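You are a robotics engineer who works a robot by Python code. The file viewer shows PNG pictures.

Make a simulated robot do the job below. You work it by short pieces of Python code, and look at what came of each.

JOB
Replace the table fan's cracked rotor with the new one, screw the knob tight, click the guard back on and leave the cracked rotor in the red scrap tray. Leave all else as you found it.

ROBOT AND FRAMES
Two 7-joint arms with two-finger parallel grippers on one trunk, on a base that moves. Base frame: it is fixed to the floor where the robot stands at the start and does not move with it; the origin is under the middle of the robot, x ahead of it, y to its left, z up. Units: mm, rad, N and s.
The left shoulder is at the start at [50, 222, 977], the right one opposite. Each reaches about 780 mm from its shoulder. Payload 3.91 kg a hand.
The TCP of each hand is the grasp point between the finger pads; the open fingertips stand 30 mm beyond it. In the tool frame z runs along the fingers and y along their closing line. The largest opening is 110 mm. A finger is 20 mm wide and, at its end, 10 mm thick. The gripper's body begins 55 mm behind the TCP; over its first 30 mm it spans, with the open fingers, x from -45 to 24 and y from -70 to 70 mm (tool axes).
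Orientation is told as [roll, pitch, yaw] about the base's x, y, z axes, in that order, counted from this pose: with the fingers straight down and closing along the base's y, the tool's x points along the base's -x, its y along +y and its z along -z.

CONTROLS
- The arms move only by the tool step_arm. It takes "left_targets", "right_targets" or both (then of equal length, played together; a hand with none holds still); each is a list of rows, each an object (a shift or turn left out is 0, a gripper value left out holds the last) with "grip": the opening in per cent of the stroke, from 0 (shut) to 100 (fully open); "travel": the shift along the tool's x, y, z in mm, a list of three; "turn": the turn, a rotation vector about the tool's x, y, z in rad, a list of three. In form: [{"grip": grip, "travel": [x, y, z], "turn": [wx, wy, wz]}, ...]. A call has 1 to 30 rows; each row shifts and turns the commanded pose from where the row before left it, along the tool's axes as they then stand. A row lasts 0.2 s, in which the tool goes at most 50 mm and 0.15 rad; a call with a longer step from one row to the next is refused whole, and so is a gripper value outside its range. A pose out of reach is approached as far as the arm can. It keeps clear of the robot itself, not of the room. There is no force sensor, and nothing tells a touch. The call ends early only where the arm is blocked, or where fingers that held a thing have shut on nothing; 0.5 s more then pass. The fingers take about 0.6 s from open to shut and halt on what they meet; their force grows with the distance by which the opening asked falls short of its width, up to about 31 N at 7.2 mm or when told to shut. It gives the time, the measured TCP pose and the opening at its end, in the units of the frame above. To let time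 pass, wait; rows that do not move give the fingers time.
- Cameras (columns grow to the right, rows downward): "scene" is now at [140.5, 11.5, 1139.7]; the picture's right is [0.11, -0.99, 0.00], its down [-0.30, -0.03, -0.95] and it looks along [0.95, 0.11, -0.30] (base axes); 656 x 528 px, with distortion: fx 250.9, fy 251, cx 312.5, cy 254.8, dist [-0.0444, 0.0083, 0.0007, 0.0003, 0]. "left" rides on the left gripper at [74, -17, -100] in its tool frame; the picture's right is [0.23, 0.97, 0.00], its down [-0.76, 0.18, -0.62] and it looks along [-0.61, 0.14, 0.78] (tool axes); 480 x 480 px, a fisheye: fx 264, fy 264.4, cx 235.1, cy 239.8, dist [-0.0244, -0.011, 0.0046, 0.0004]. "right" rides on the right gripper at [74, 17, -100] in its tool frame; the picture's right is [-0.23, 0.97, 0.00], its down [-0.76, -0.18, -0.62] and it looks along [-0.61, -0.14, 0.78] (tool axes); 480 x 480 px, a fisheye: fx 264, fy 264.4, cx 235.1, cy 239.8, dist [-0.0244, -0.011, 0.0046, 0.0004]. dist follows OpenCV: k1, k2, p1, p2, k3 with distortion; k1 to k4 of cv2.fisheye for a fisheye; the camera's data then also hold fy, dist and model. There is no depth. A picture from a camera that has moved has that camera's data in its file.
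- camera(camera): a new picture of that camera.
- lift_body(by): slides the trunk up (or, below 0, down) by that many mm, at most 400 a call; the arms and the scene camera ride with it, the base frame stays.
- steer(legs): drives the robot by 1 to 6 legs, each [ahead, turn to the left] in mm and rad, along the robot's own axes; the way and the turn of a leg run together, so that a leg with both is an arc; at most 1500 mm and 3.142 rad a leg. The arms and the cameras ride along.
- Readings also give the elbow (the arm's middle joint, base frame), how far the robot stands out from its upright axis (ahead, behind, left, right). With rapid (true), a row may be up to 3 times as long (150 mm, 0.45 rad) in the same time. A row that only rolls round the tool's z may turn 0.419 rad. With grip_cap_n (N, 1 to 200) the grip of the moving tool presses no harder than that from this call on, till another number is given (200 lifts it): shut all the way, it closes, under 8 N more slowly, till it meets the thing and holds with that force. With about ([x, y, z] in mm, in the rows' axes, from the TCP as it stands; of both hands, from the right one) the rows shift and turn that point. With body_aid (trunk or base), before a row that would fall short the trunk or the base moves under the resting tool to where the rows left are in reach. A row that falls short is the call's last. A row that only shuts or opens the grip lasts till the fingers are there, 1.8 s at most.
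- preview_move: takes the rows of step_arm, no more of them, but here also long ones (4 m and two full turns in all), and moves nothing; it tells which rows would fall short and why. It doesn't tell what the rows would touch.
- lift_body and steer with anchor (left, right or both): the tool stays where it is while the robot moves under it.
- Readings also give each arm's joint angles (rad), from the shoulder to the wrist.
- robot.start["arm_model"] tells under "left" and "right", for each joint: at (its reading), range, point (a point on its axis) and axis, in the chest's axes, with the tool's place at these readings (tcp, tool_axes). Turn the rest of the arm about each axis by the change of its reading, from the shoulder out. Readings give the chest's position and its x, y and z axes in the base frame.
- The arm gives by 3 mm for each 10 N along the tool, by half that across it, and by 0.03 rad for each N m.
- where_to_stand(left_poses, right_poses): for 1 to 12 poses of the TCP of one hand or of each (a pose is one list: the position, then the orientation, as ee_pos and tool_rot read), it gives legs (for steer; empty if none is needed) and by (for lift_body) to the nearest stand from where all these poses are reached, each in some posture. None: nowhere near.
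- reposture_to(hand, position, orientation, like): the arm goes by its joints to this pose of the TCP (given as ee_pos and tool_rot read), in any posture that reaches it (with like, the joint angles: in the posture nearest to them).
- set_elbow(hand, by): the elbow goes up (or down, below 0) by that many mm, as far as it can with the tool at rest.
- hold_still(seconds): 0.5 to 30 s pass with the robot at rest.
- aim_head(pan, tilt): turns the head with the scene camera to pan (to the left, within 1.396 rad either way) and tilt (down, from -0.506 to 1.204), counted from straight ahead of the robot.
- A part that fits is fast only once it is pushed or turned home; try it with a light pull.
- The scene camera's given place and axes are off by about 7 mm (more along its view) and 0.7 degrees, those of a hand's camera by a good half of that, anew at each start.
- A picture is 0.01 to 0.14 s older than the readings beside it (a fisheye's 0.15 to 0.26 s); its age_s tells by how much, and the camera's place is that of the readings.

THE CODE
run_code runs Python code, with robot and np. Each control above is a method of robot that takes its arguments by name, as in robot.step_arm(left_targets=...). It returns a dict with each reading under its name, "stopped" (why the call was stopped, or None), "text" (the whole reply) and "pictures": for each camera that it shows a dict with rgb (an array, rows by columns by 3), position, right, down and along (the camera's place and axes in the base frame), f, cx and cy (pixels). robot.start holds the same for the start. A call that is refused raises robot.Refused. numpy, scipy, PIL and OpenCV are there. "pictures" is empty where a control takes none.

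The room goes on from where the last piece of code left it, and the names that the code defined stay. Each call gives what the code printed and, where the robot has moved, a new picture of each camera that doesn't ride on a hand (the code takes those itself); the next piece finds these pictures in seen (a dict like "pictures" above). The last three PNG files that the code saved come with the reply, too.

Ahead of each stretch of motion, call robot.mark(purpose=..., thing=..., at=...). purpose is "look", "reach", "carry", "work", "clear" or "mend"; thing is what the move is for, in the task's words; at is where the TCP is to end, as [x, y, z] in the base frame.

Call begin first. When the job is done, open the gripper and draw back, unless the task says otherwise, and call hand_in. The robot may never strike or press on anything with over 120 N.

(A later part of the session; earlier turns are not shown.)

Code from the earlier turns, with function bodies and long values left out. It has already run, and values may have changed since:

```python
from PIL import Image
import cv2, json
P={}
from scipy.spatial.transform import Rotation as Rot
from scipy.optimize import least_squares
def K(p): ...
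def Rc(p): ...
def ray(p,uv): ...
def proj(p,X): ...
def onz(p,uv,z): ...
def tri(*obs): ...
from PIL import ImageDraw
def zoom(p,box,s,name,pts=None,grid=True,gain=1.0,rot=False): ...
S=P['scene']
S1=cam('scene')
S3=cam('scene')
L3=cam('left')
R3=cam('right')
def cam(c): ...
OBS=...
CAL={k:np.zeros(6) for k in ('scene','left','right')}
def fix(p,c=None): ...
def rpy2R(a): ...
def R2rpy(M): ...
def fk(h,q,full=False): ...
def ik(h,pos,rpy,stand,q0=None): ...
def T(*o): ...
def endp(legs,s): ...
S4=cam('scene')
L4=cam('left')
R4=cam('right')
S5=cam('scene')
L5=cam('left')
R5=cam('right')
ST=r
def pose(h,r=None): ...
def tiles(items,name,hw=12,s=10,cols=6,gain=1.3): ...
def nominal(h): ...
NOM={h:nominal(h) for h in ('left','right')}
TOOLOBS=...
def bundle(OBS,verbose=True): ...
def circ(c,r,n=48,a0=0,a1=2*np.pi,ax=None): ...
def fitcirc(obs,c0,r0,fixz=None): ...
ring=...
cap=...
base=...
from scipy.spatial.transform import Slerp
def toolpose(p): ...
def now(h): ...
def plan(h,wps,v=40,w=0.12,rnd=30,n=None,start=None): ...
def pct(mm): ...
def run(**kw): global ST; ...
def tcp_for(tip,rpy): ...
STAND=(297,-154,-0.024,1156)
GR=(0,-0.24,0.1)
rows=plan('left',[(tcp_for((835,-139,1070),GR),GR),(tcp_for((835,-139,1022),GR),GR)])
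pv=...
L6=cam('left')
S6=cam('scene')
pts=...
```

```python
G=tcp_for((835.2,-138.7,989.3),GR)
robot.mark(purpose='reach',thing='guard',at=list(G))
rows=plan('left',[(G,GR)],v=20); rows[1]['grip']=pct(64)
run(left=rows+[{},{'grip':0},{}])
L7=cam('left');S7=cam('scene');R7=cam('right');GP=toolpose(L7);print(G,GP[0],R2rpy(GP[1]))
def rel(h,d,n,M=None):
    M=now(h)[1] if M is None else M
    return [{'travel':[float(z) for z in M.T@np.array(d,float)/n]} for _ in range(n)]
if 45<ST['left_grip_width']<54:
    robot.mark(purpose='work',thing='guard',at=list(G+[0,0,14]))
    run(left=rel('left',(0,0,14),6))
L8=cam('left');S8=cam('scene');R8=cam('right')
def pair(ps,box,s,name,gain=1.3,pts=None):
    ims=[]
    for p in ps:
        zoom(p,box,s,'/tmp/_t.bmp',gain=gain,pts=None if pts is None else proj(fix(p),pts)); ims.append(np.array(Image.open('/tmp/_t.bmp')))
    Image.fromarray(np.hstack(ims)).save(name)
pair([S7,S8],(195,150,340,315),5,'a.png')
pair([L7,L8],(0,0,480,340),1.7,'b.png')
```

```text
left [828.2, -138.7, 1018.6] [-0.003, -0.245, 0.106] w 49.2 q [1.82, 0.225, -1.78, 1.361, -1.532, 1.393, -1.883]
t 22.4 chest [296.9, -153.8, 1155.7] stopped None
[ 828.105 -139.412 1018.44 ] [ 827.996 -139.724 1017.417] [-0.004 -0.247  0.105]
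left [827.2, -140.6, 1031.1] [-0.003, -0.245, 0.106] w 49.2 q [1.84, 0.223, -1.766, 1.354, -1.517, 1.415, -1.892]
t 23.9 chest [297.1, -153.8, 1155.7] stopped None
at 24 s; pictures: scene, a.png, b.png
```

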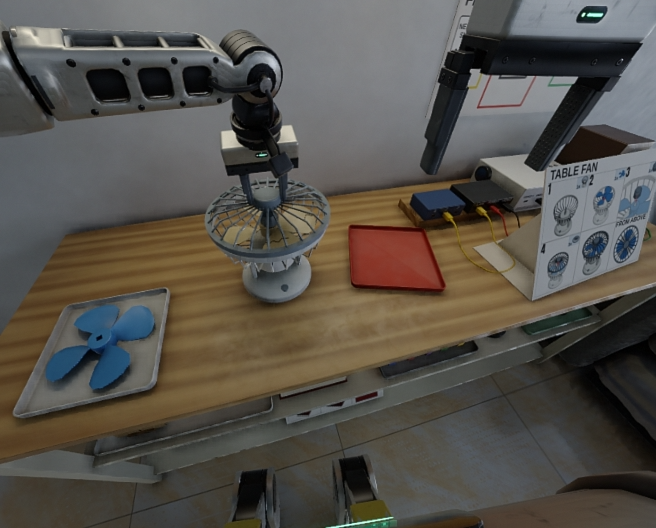

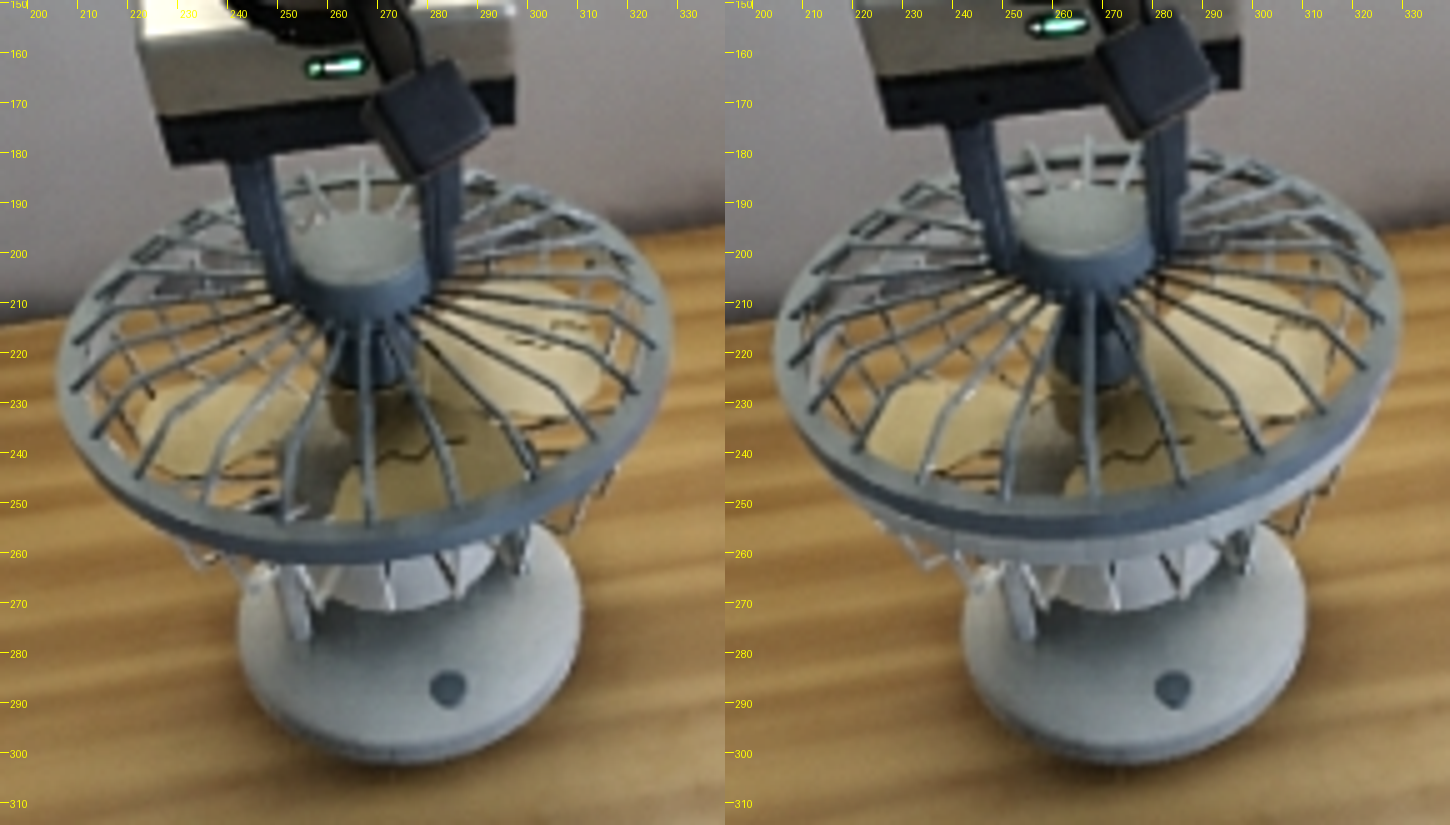

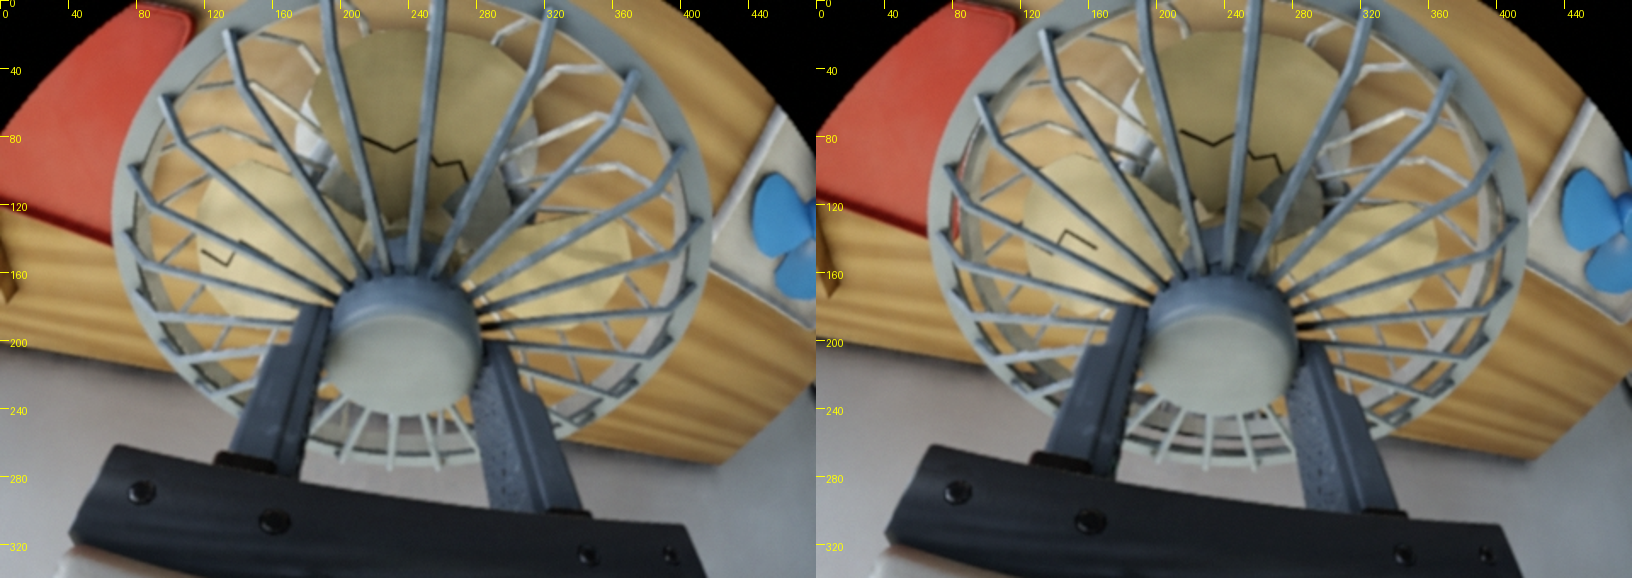

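```python
def ortho(p,x0,x1,y0,y1,z,res=2.,raw=False):
    xs=np.arange(x1,x0,-res);ys=np.arange(y1,y0,-res); Yg,Xg=np.meshgrid(ys,xs)
    u=proj(p if raw else fix(p),np.c_[Xg.ravel(),Yg.ravel(),np.full(Xg.size,z)]).astype(np.float32)
    return cv2.remap(p['rgb'],u[:,0].reshape(Xg.shape),u[:,1].reshape(Xg.shape),cv2.INTER_CUBIC)
def hp(a):
    g=np.log(a.astype(np.float32).mean(2)+5); g=cv2.GaussianBlur(g,(0,0),1.2)-cv2.GaussianBlur(g,(0,0),7); return (g-g.mean())/g.std()
for lab,a,b,box in [('L6S6',L6,S6,(880,1040,40,220)),('L5S5',L5,S5,(600,740,-40,70)),('L6L5',L6,L5,(880,1040,40,150)),('L7L5',L7,L5,(900,1040,80,170)),('R5S5',R5,S5,(620,720,-500,-240)),('R5S',R5,S,(620,720,-380,-200)),('L5L3',L5,L3,(600,740,-40,70)),('R5R3',R5,R3,(620,720,-480,-200))]:
    zs=np.arange(760,796,1.); c=[(hp(ortho(a,*box,z))*hp(ortho(b,*box,z))).mean() for z in zs]; print(lab,zs[np.argmax(c)],round(max(c),2))
o=ortho(L5,500,1200,-650,500,778,1.); 
for c,rad in (((946,105),121),((834,-139),121)): cv2.circle(o,(500-c[1],1200-c[0]),rad,(255,0,0),1)
Image.fromarray(o).save('a.png')
```

```text
L6S6 780.0 0.24
L5S5 774.0 0.96
L6L5 795.0 0.13
L7L5 771.0 0.34
R5S5 778.0 0.91
R5S 780.0 0.31
L5L3 777.0 0.91
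R5R3 781.0 0.89
at 24 s; pictures: a.png
```

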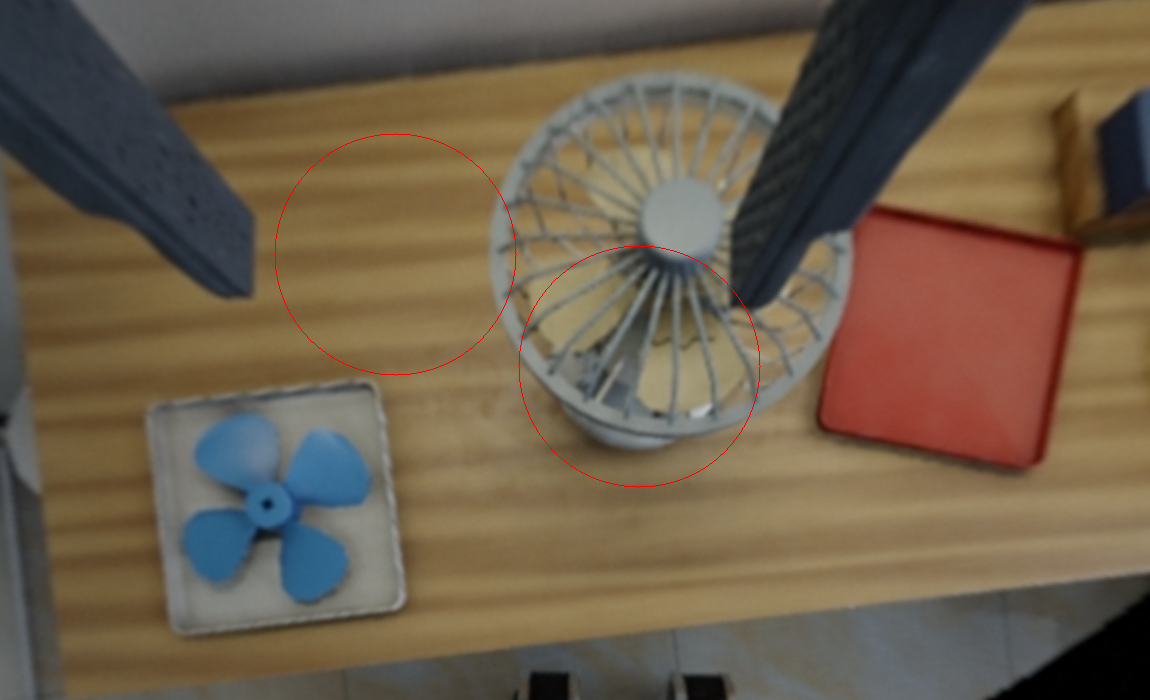

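```python
PARK=np.array([944,112,840.])
robot.mark(purpose='carry',thing='guard',at=list(PARK))
rows=plan('left',[((828,-139.5,1078),GR),((944,112,1078),GR),(PARK+[0,0,9],GR)],v=38)
print(len(rows))
run(left=rows)
L9=cam('left');S9=cam('scene');R9=cam('right');print(toolpose(L9)[0])
zoom(S9,(195,165,340,310),7,'a.png',gain=1.3)
pair([L8,L9],(0,0,480,340),1.7,'b.png')
zoom(S9,(70,170,230,300),7,'c.png',gain=1.3)
```

```text
17
left [941.9, 112.6, 848.1] [-0.002, -0.236, 0.107] w 49.2 q [1.415, 0.454, -1.756, 0.737, -1.581, 1.082, -2.691]
t 27.7 chest [297.2, -153.8, 1155.7] stopped None
[942.319 112.21  848.447]
at 28 s; pictures: scene, a.png, b.png, c.png
```

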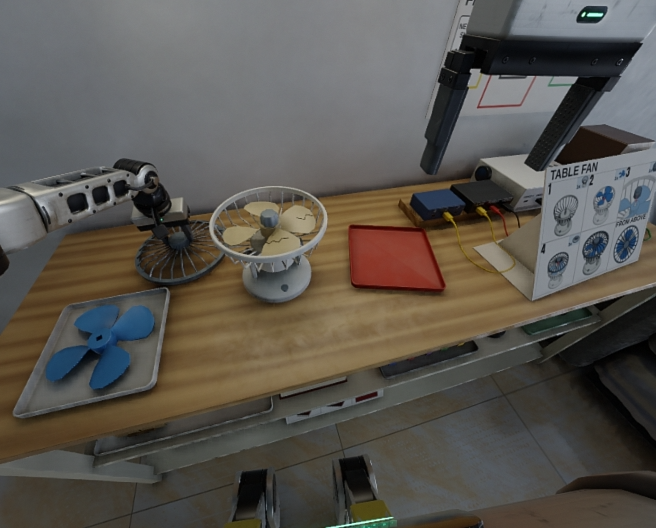

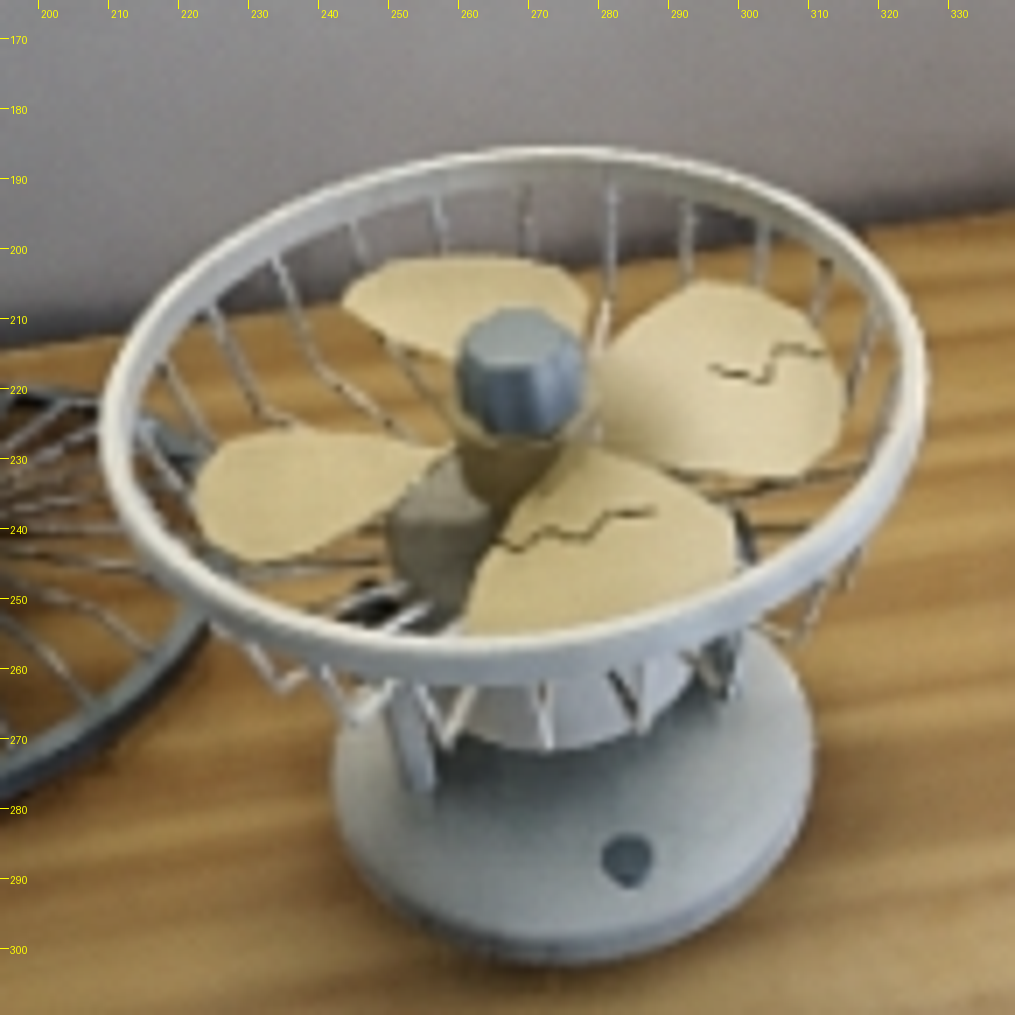

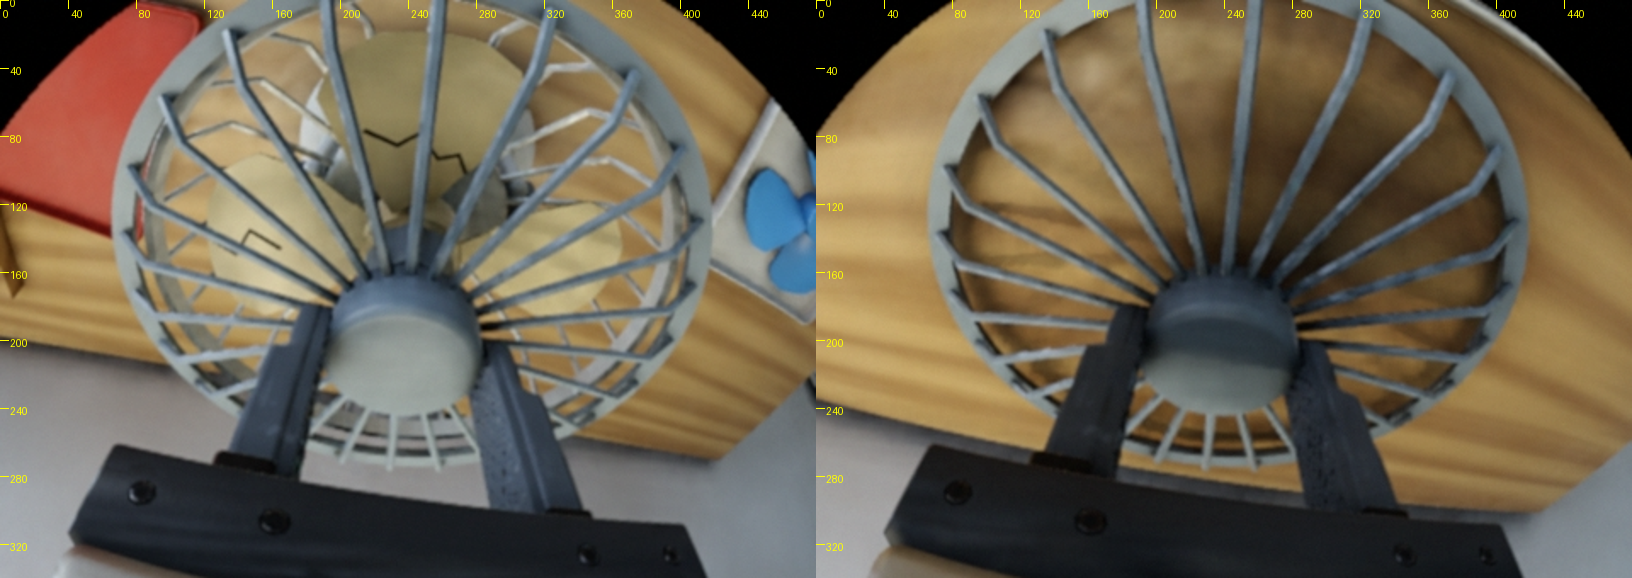

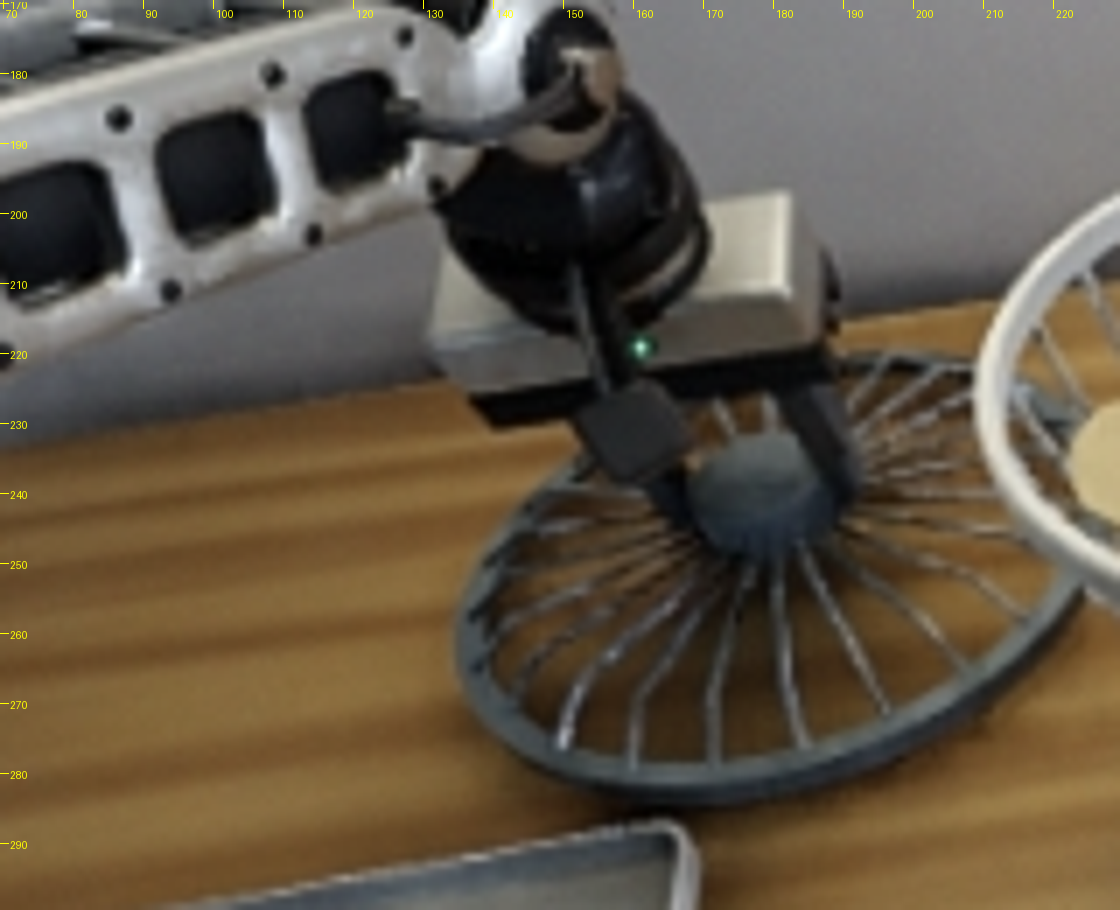

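```python
run(left=rel('left',(0,0,-9.5),4))
L10=cam('left');print(toolpose(L10)[0])
robot.mark(purpose='clear',thing='guard',at=list(PARK))
run(left=[{'grip':pct(68)}])
L11=cam('left');S11=cam('scene');R11=cam('right');PP=toolpose(L11);print(PP[0])
pair([L9,L10,L11],(170,140,310,290),4,'a.png')
zoom(S11,(245,195,295,245),18,'b.png',gain=1.4)
zoom(R11,(330,140,460,260),8,'c.png',gain=1.4)
```

```text
left [943.3, 111.6, 842.4] [-0.005, -0.24, 0.107] w 49.2 q [1.4, 0.44, -1.752, 0.709, -1.58, 1.068, -2.704]
t 28.8 chest [296.6, -153.8, 1155.8] stopped None
[942.59  111.447 842.976]
left [943.8, 110.1, 841.6] [-0.004, -0.243, 0.1] w 67.8 q [1.4, 0.445, -1.752, 0.723, -1.583, 1.063, -2.704]
t 29.4 chest [296.8, -154.0, 1155.7] stopped None
[944.184 111.165 841.816]
at 29 s; pictures: scene, a.png, b.png, c.png
```

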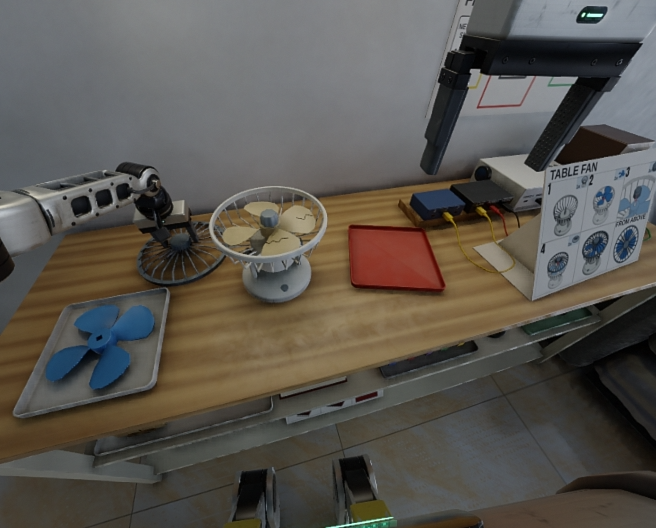

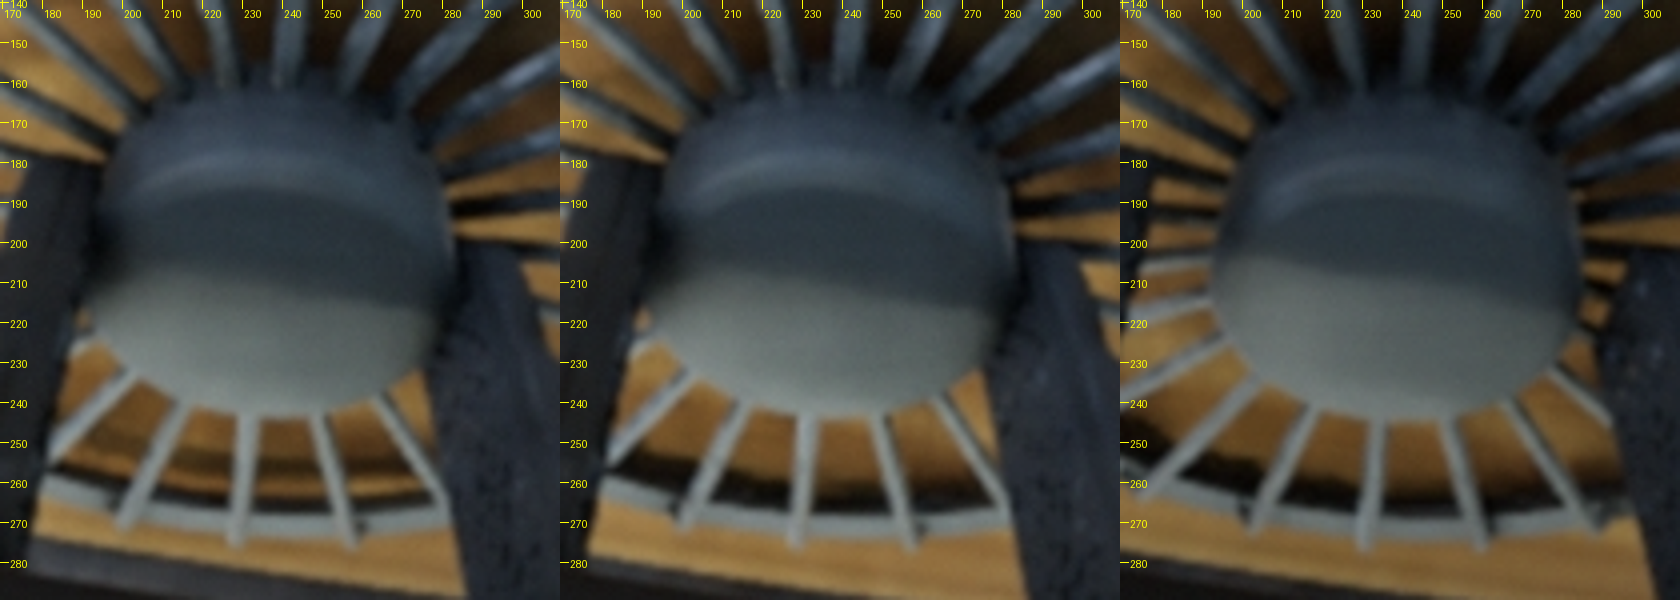

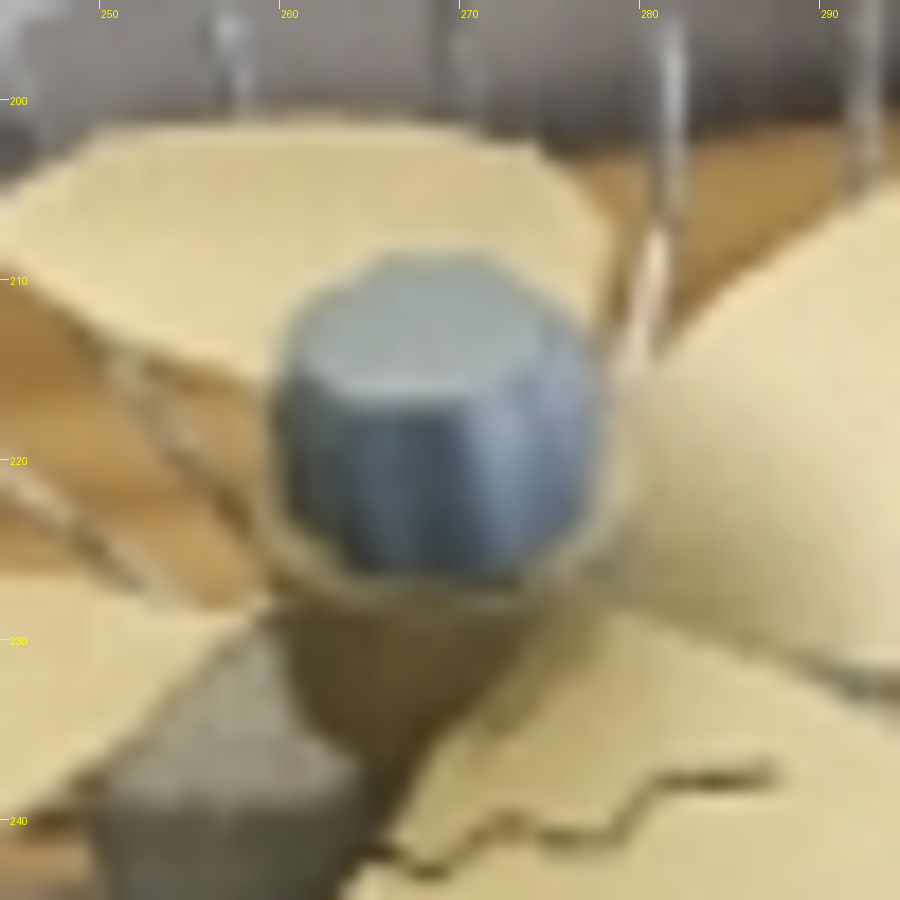

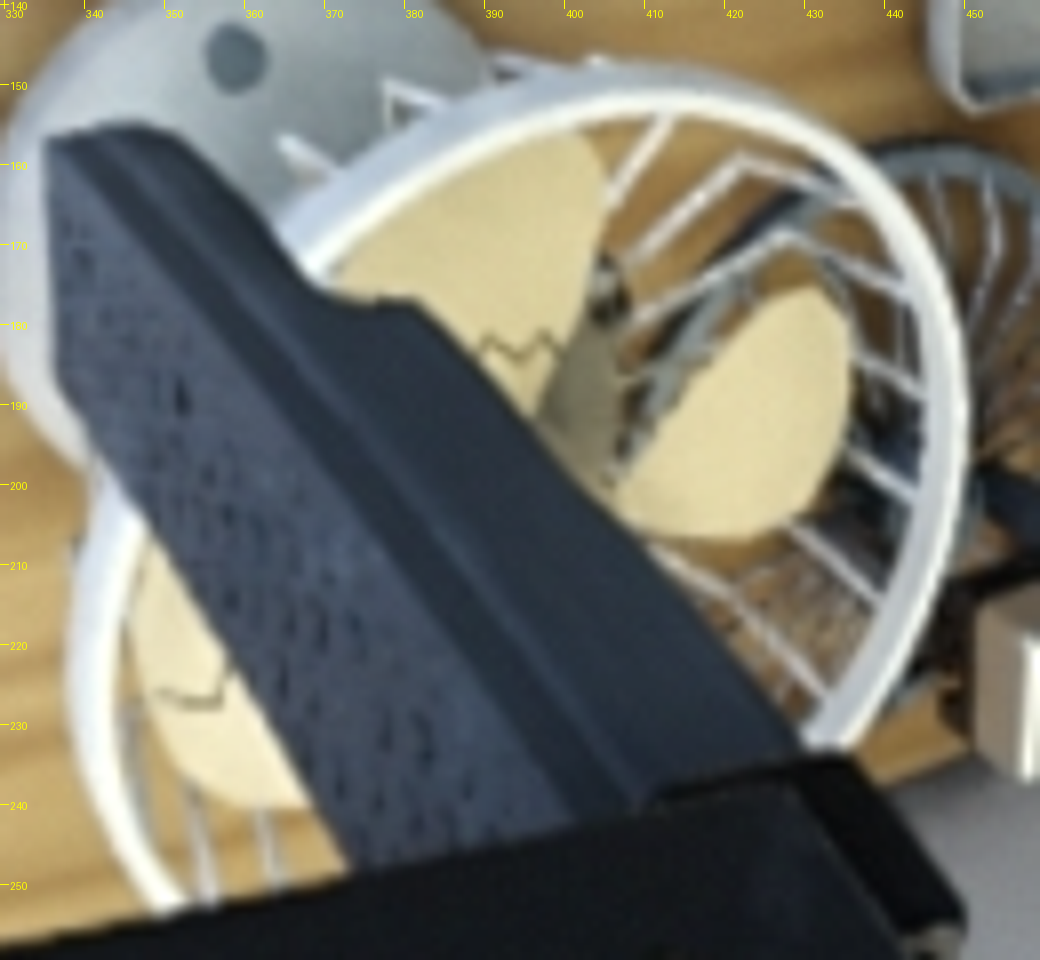

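```python
AX=np.array([834.5,-139.])
def zon(p,uv,xy=None):
    xy=AX if xy is None else xy
    q=fix(p); d=ray(q,uv); t=((xy-q['position'][:2])@d[:2])/(d[:2]@d[:2]); return q['position']+t*d
print('knob top',zon(S11,(267.8,212.6)),'hub top',zon(S11,(269,221.8)))
print(ik('right',(834.5,-139,990),(0,0,0),STAND))
t0=now('right')[0]; t1=np.array([834.5,-139,1085])
wp=[(t0+(t1-t0)*k/4,(0,0,-4.1*k/4)) for k in range(1,5)]
rr_=plan('right',wp,w=0.148,n=30,rnd=0); rr_[3]['grip']=pct(60)
rl=plan('left',[((944,111,915),GR),((691,216,915),(0,0,0.1))],v=25)
rl+=[{}]*(30-len(rl))
print(robot.preview_move(left_targets=rl,right_targets=rr_)['text'])
robot.mark(purpose='reach',thing='knob',at=[834.5,-139,986])
run(left=rl,right=rr_)
L12=cam('left');S12=cam('scene');R12=cam('right')
zoom(L12,(110,0,370,260),4.5,'a.png',gain=1.3)
zoom(R12,(110,0,370,260),4.5,'b.png',gain=1.3)
```

```text
knob top [ 834.496 -138.955  969.098] hub top [ 834.472 -138.653  945.982]
(array([ 1.643, -0.047, -1.621,  0.87 , -1.481,  1.577, -2.251]), np.float64(0.005146585949810672), array([ 638.032, -350.447, 1176.507]))
every row is in reach
left [689.9, 212.8, 915.0] [0.001, 0.006, 0.106] w 68.2 q [1.663, 1.351, -1.848, 1.899, -1.607, 1.393, -2.464]
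right [836.5, -142.3, 1082.6] [-0.001, -0.004, 2.175] w 59.3 q [2.019, -0.148, -2.128, 0.752, -0.819, 1.518, 1.695]
t 35.9 chest [297.1, -153.8, 1155.9] stopped None
at 36 s; pictures: scene, a.png, b.png
```

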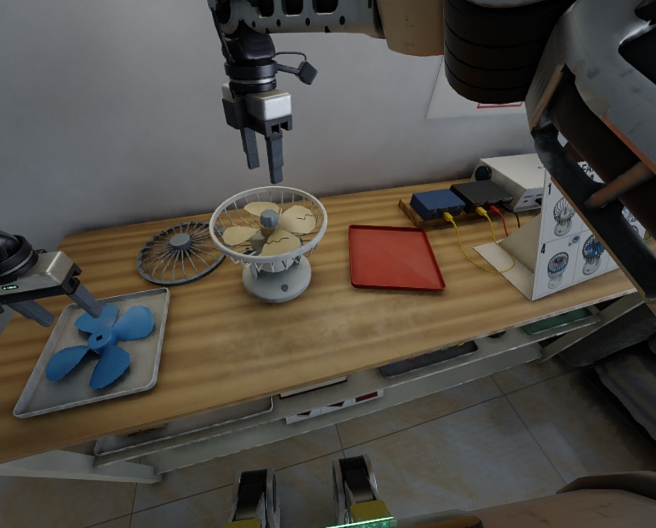

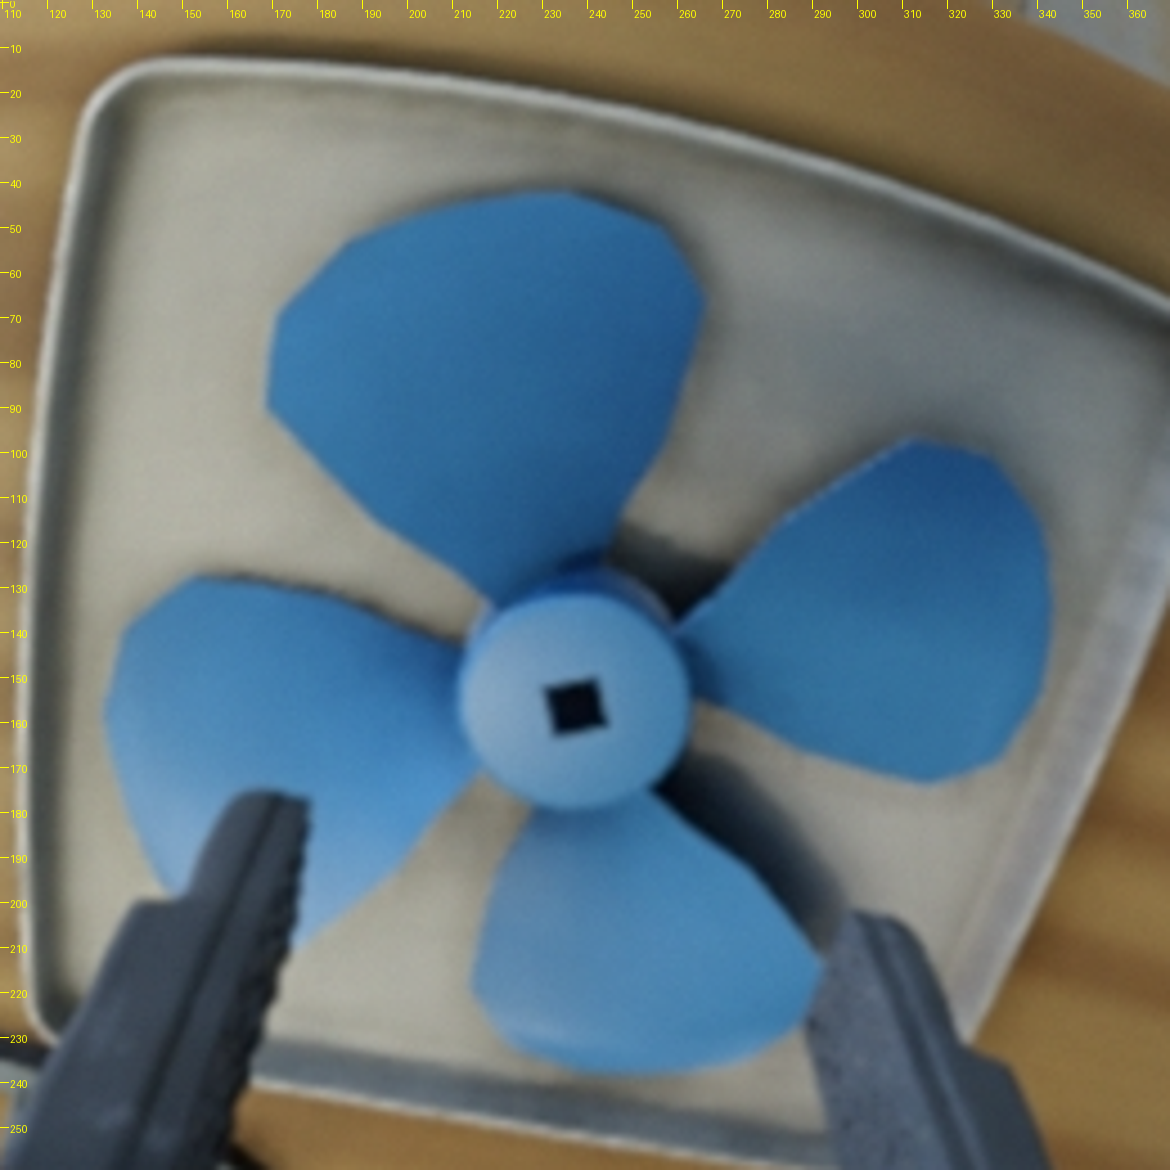

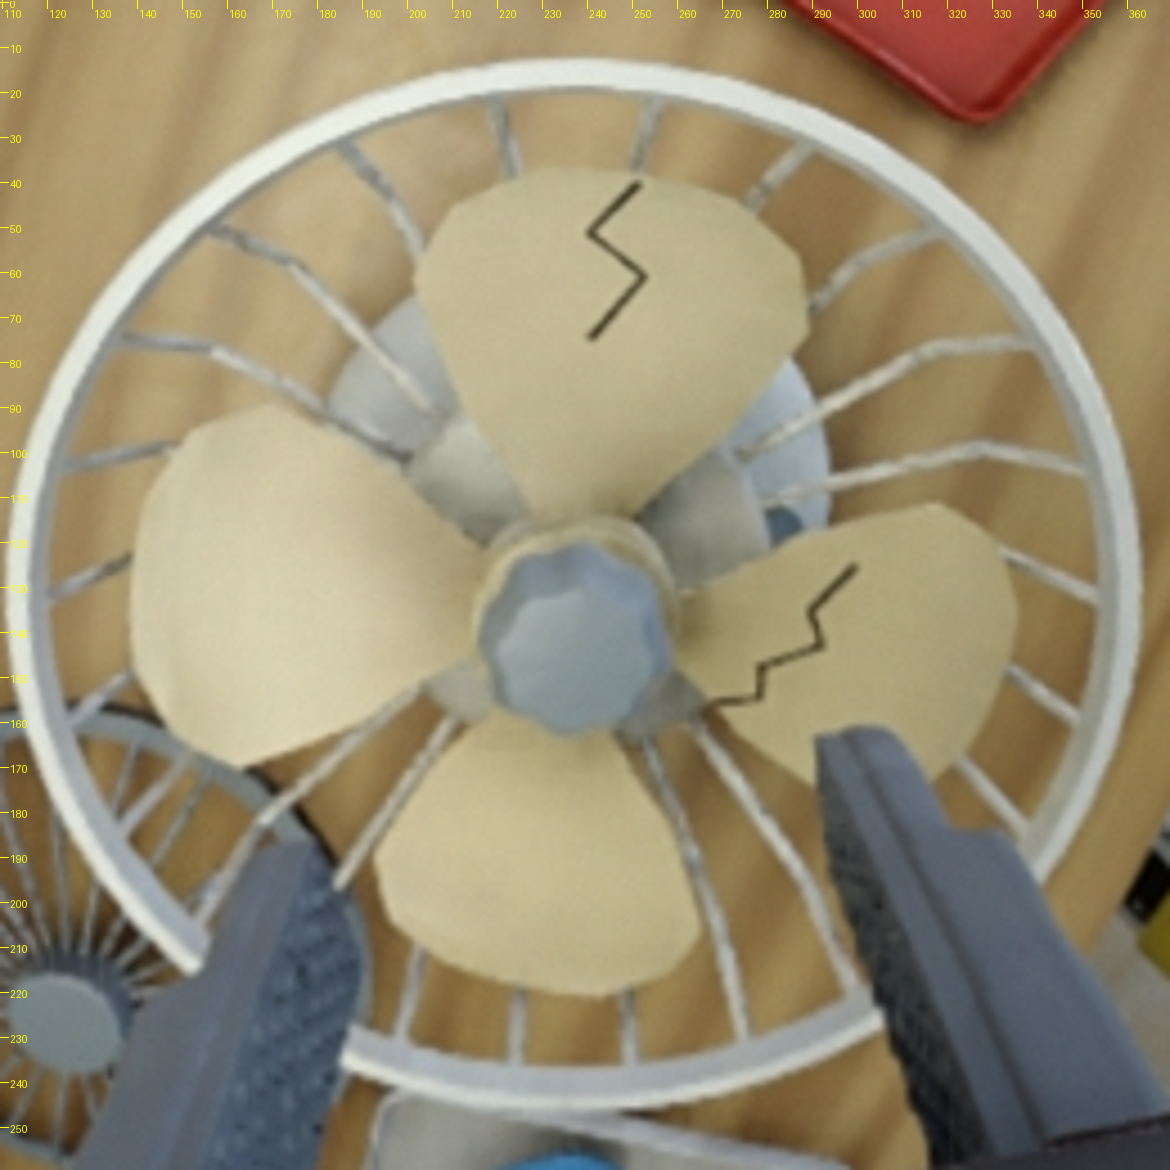

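```python
print(toolpose(R12)[0],R2rpy(toolpose(R12)[1]),toolpose(L12)[0])
print('knobtop',T((S11,(267.8,212.6)),(R12,(236,147.3))))
print('crack',T((S11,(287.5,237.5)),(R12,(299.7,125))),T((S11,(311.7,214.7)),(R12,(251.5,40))))
print('hub',T((L12,(237.4,156.6)),(S12,(98.9,337.6)),(L5,(354,135.1))))
def orthoim(p,c,hw,z,res,gain=1.3,circles=()):
    o=ortho(p,c[0]-hw,c[0]+hw,c[1]-hw,c[1]+hw,z,res); o=np.clip(o*gain,0,255).astype(np.uint8)
    im=Image.fromarray(o); d=ImageDraw.Draw(im); m=hw/res
    d.line([(m-6,m),(m+6,m)],fill='red');d.line([(m,m-6),(m,m+6)],fill='red')
    for rad in circles:
        for a in np.arange(0,360,10):
            x=m-rad/res*np.sin(np.radians(a));y=m-rad/res*np.cos(np.radians(a)); d.ellipse([x-1,y-1,x+1,y+1],fill='red')
    d.text((3,3),f'z={z} c={np.round(c[:2],1)} {res}mm/px (x up, y left)',fill='red')
    return np.array(im)
Image.fromarray(np.hstack([orthoim(R12,AX,30,z,.1,circles=(rad,)) for z,rad in((946,20.5),(958,17.5),(969,13))])).save('a.png')
H=onz(fix(L12),(237.4,156.6),808);print(H)
def sym(p,c,uvs):
    def f(x):
        return np.concatenate([proj(fix(p),[c[0]+x[0]*np.cos(x[1]+k*np.pi/2),c[1]+x[0]*np.sin(x[1]+k*np.pi/2),x[2]])-uv for k,uv in enumerate(uvs) if uv is not None])
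    w=onz(fix(p),uvs[0],c[2]-10)-c
    s=least_squares(f,[np.hypot(*w[:2]),np.arctan2(w[1],w[0]),c[2]-10]); return np.round([s.x[0],np.degrees(s.x[1]),s.x[2]-c[2],np.abs(s.fun).max()],1)
print('high',sym(L12,H,[(169,89.5),None,(292.5,214),(316,173.5)]))
print('low',sym(L12,H,[(266.5,65.5),(153,127),(214,218),(312,96.5)]))
print('low2',sym(L12,H,[(256.5,49.5),(137,140),(223,231),(330,101.5)]))
print('high mid',sym(L12,H,[(193,115),(197,194),(276,191.5),(288,166)]))
print('high root',sym(L12,H,[(212,127.5),(209,178),(260,180),(269,156.5)]))
Image.fromarray(np.hstack([orthoim(L12,H,95,800,.25,circles=(21,)),orthoim(R12,AX,95,938,.25,circles=(21,))])).save('b.png')
Image.fromarray(orthoim(L12,H,30,808,.08,circles=(20.5,))).save('c.png')
print(onz(fix(L12),[(230,152.3),(242,150),(244.7,160.7),(232.7,163.3)],808)-H)
```

```text
[ 836.226 -139.897 1084.289] [-0.002 -0.004  2.177] [690.636 214.835 915.582]
knobtop (array([ 834.764, -136.893,  969.735]), [array([-1.1, -0.3]), array([ 1.2, -2.2])])
crack (array([ 785.999, -172.026,  942.309]), [array([-0.7, -0. ]), array([ 0.7, -1.2])]) (array([ 857.87 , -228.357,  937.858]), [array([-0.8,  0.1]), array([ 0.9, -1.6])])
hub (array([691.766, 217.691, 805.273]), [array([-0.1,  0.5]), array([0. , 0.1]), array([ 0. , -0.1])])
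[690.391 217.254 808.   ]
high [  60.6 -130.2   42.2   35.3]
low [  96.9 -166.1 -106.1   40.1]
low2 [ 111.3 -160.9  -86.5   34. ]
high mid [  40.3 -127.7   25.1   24.7]
high root [  27.7 -129.2   10.2   12.3]
[[-1.665 -7.005  0.   ]
 [-6.772  1.594  0.   ]
 [ 1.495  6.961  0.   ]
 [ 6.99  -1.695  0.   ]]
at 36 s; pictures: a.png, b.png, c.png
```

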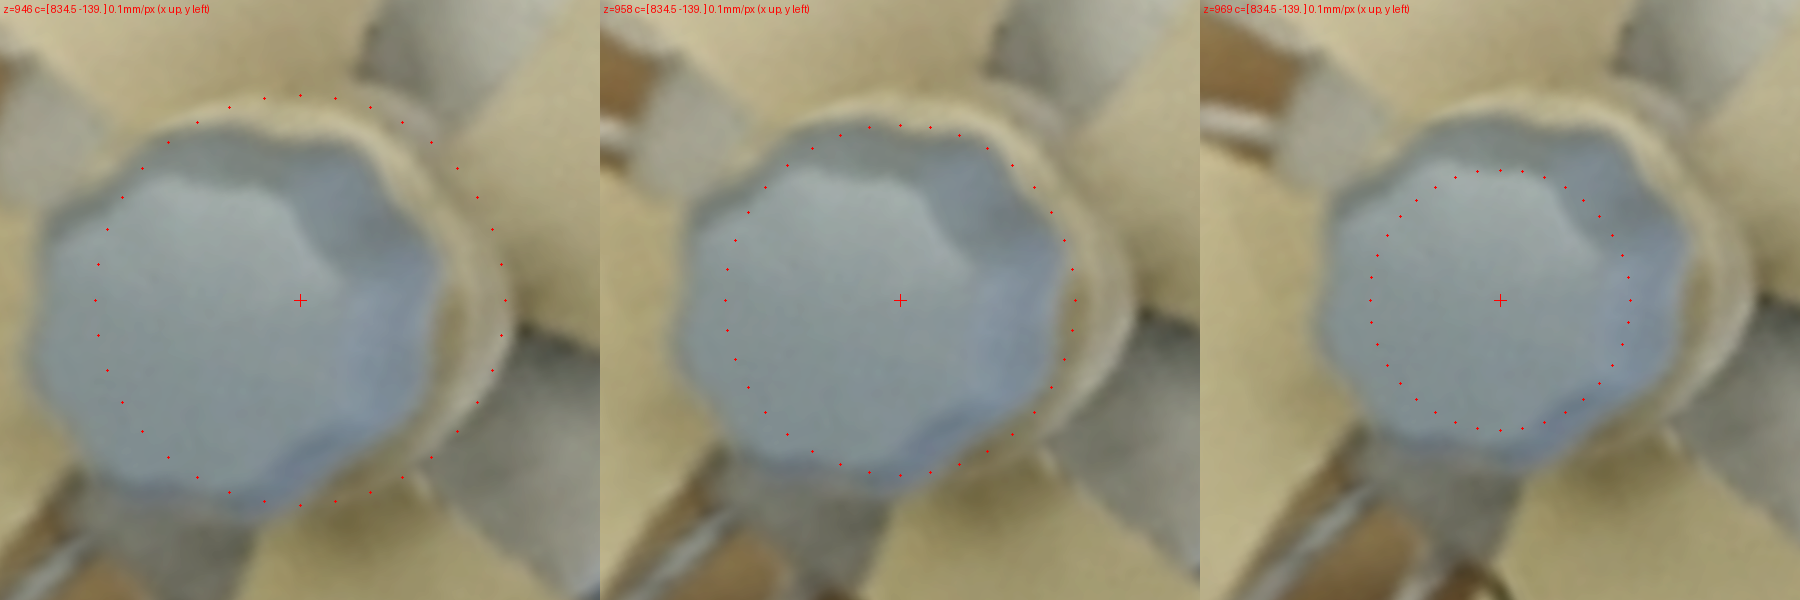

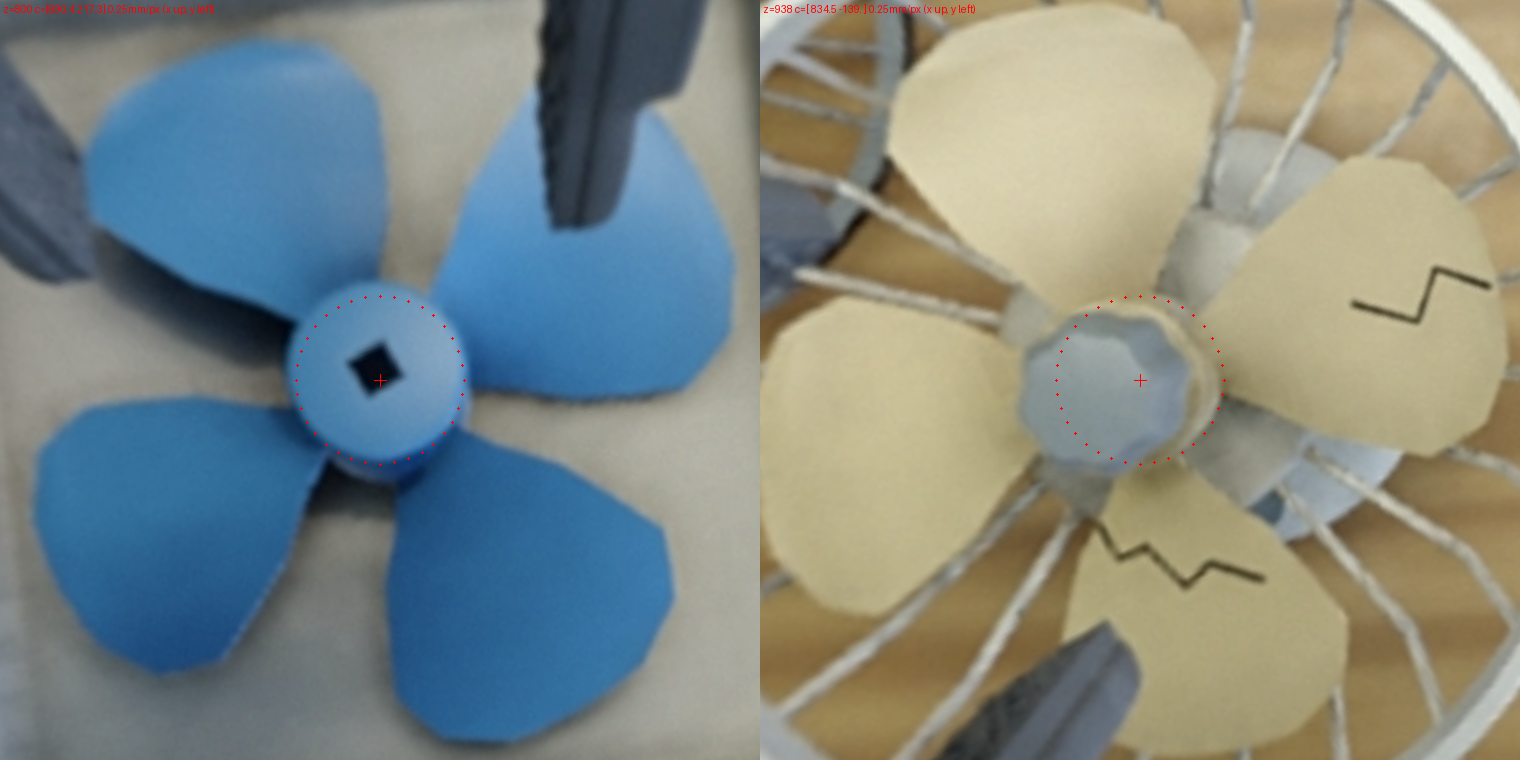

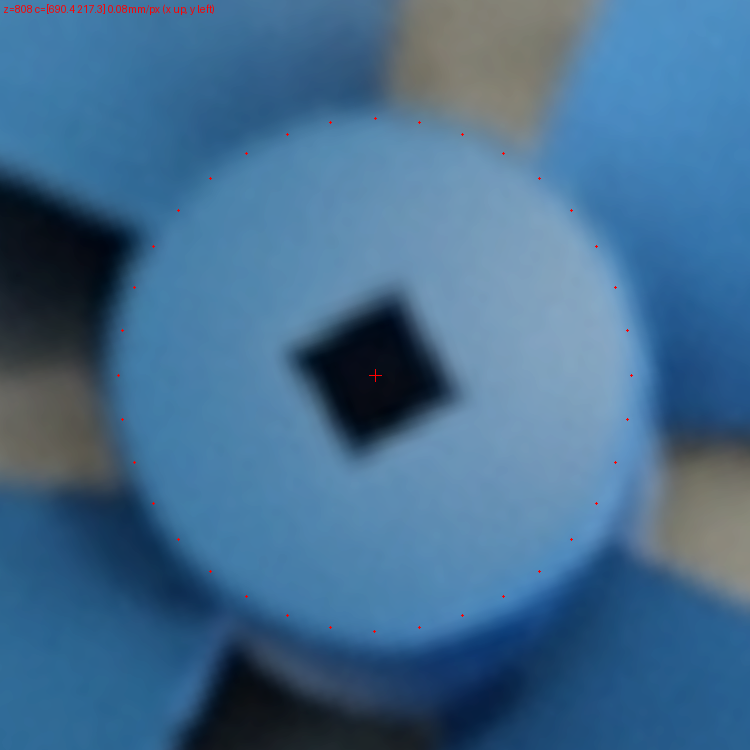

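```python
from scipy.ndimage import map_coordinates, gaussian_filter1d
def edges(p,c,rad,span=5,n=120,chan=lambda a:a[...,2],sign=-1,thr=8,amask=None):
    q=fix(p); img=chan(p['rgb'].astype(float)); out=[]
    for a in np.linspace(0,2*np.pi,n,endpoint=False):
        if amask is not None and not amask(a): continue
        rs=np.arange(rad-span,rad+span,.1); W=np.c_[c[0]+rs*np.cos(a),c[1]+rs*np.sin(a),np.full(len(rs),c[2])]
        u=proj(q,W)
        if u.min()<2 or u[:,0].max()>img.shape[1]-3 or u[:,1].max()>img.shape[0]-3: continue
        st=np.linalg.norm(u[-1]-u[0])/(len(u)-1)
        g=sign*gaussian_filter1d(map_coordinates(img,[u[:,1],u[:,0]],order=1),0.7/st,order=1)/st
        i=np.argmax(g)
        if g[i]>thr and 3<i<len(g)-4: out.append(u[i])
    return np.array(out)
def fit1(p,uv,c0,rad=None,z=None,r0=None):
    q=fix(p)
    def f(x):
        zz=x[2] if z is None else z; rr=x[2] if rad is None else rad
        W=onz(q,uv,zz); return np.linalg.norm(W[:,:2]-x[:2],axis=1)-rr
    s=least_squares(f,[c0[0],c0[1],c0[2] if z is None else r0],loss='cauchy',f_scale=.3)
    return s.x,np.median(np.abs(s.fun)),int((np.abs(s.fun)<.6).sum())
uvR=edges(R12,(834.5,-137,962),118)
uvS=edges(S12,(834.5,-139,962),118,amask=lambda a:np.cos(a)>0.1)
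for z in (958,962,966): print(z,fit1(R12,uvR,(834,-137),z=z,r0=118),fit1(S12,uvS,(834,-137),z=z,r0=118))
zoom(R12,(90,0,390,270),4,'a.png',pts=uvR)
print('high',sym(L12,H,[(169,89.5),None,(292.5,214),(312,96.5)]))
print('low',sym(L12,H,[(266.5,65.5),(153,127),(214,218),(316,173.5)]))
print('low b',sym(L12,H,[(256.5,49.5),(153,127),(214,218),(332,168)]))
print('high mid',sym(L12,H,[(193,115),(197,194),(276,191.5),(284,113.5)]))
print('high root',sym(L12,H,[(212,127.5),(209,178),(260,180),(269,131)]))
```

```text
958 (array([ 833.559, -134.55 ,  117.8  ]), np.float64(0.13989568281382958), 96) (array([ 841.499, -138.615,  116.602]), np.float64(0.1595401858095613), 54)
962 (array([ 834.086, -135.764,  115.685]), np.float64(0.13722308846517706), 97) (array([ 836.082, -139.038,  115.1  ]), np.float64(0.15718841923526838), 55)
966 (array([ 834.613, -136.978,  113.569]), np.float64(0.13454949736070887), 97) (array([ 830.665, -139.461,  113.598]), np.float64(0.1551448185924329), 55)
high [  79.9 -118.6   -4.1    0.4]
low [  80.2 -178.2  -23.5    1.3]
low b [  92.6 -173.8  -40.8    9.4]
high mid [  51.4 -115.9   -4.9    1.2]
high root [  32.5 -120.7   -4.9    1.2]
at 36 s; pictures: a.png
```

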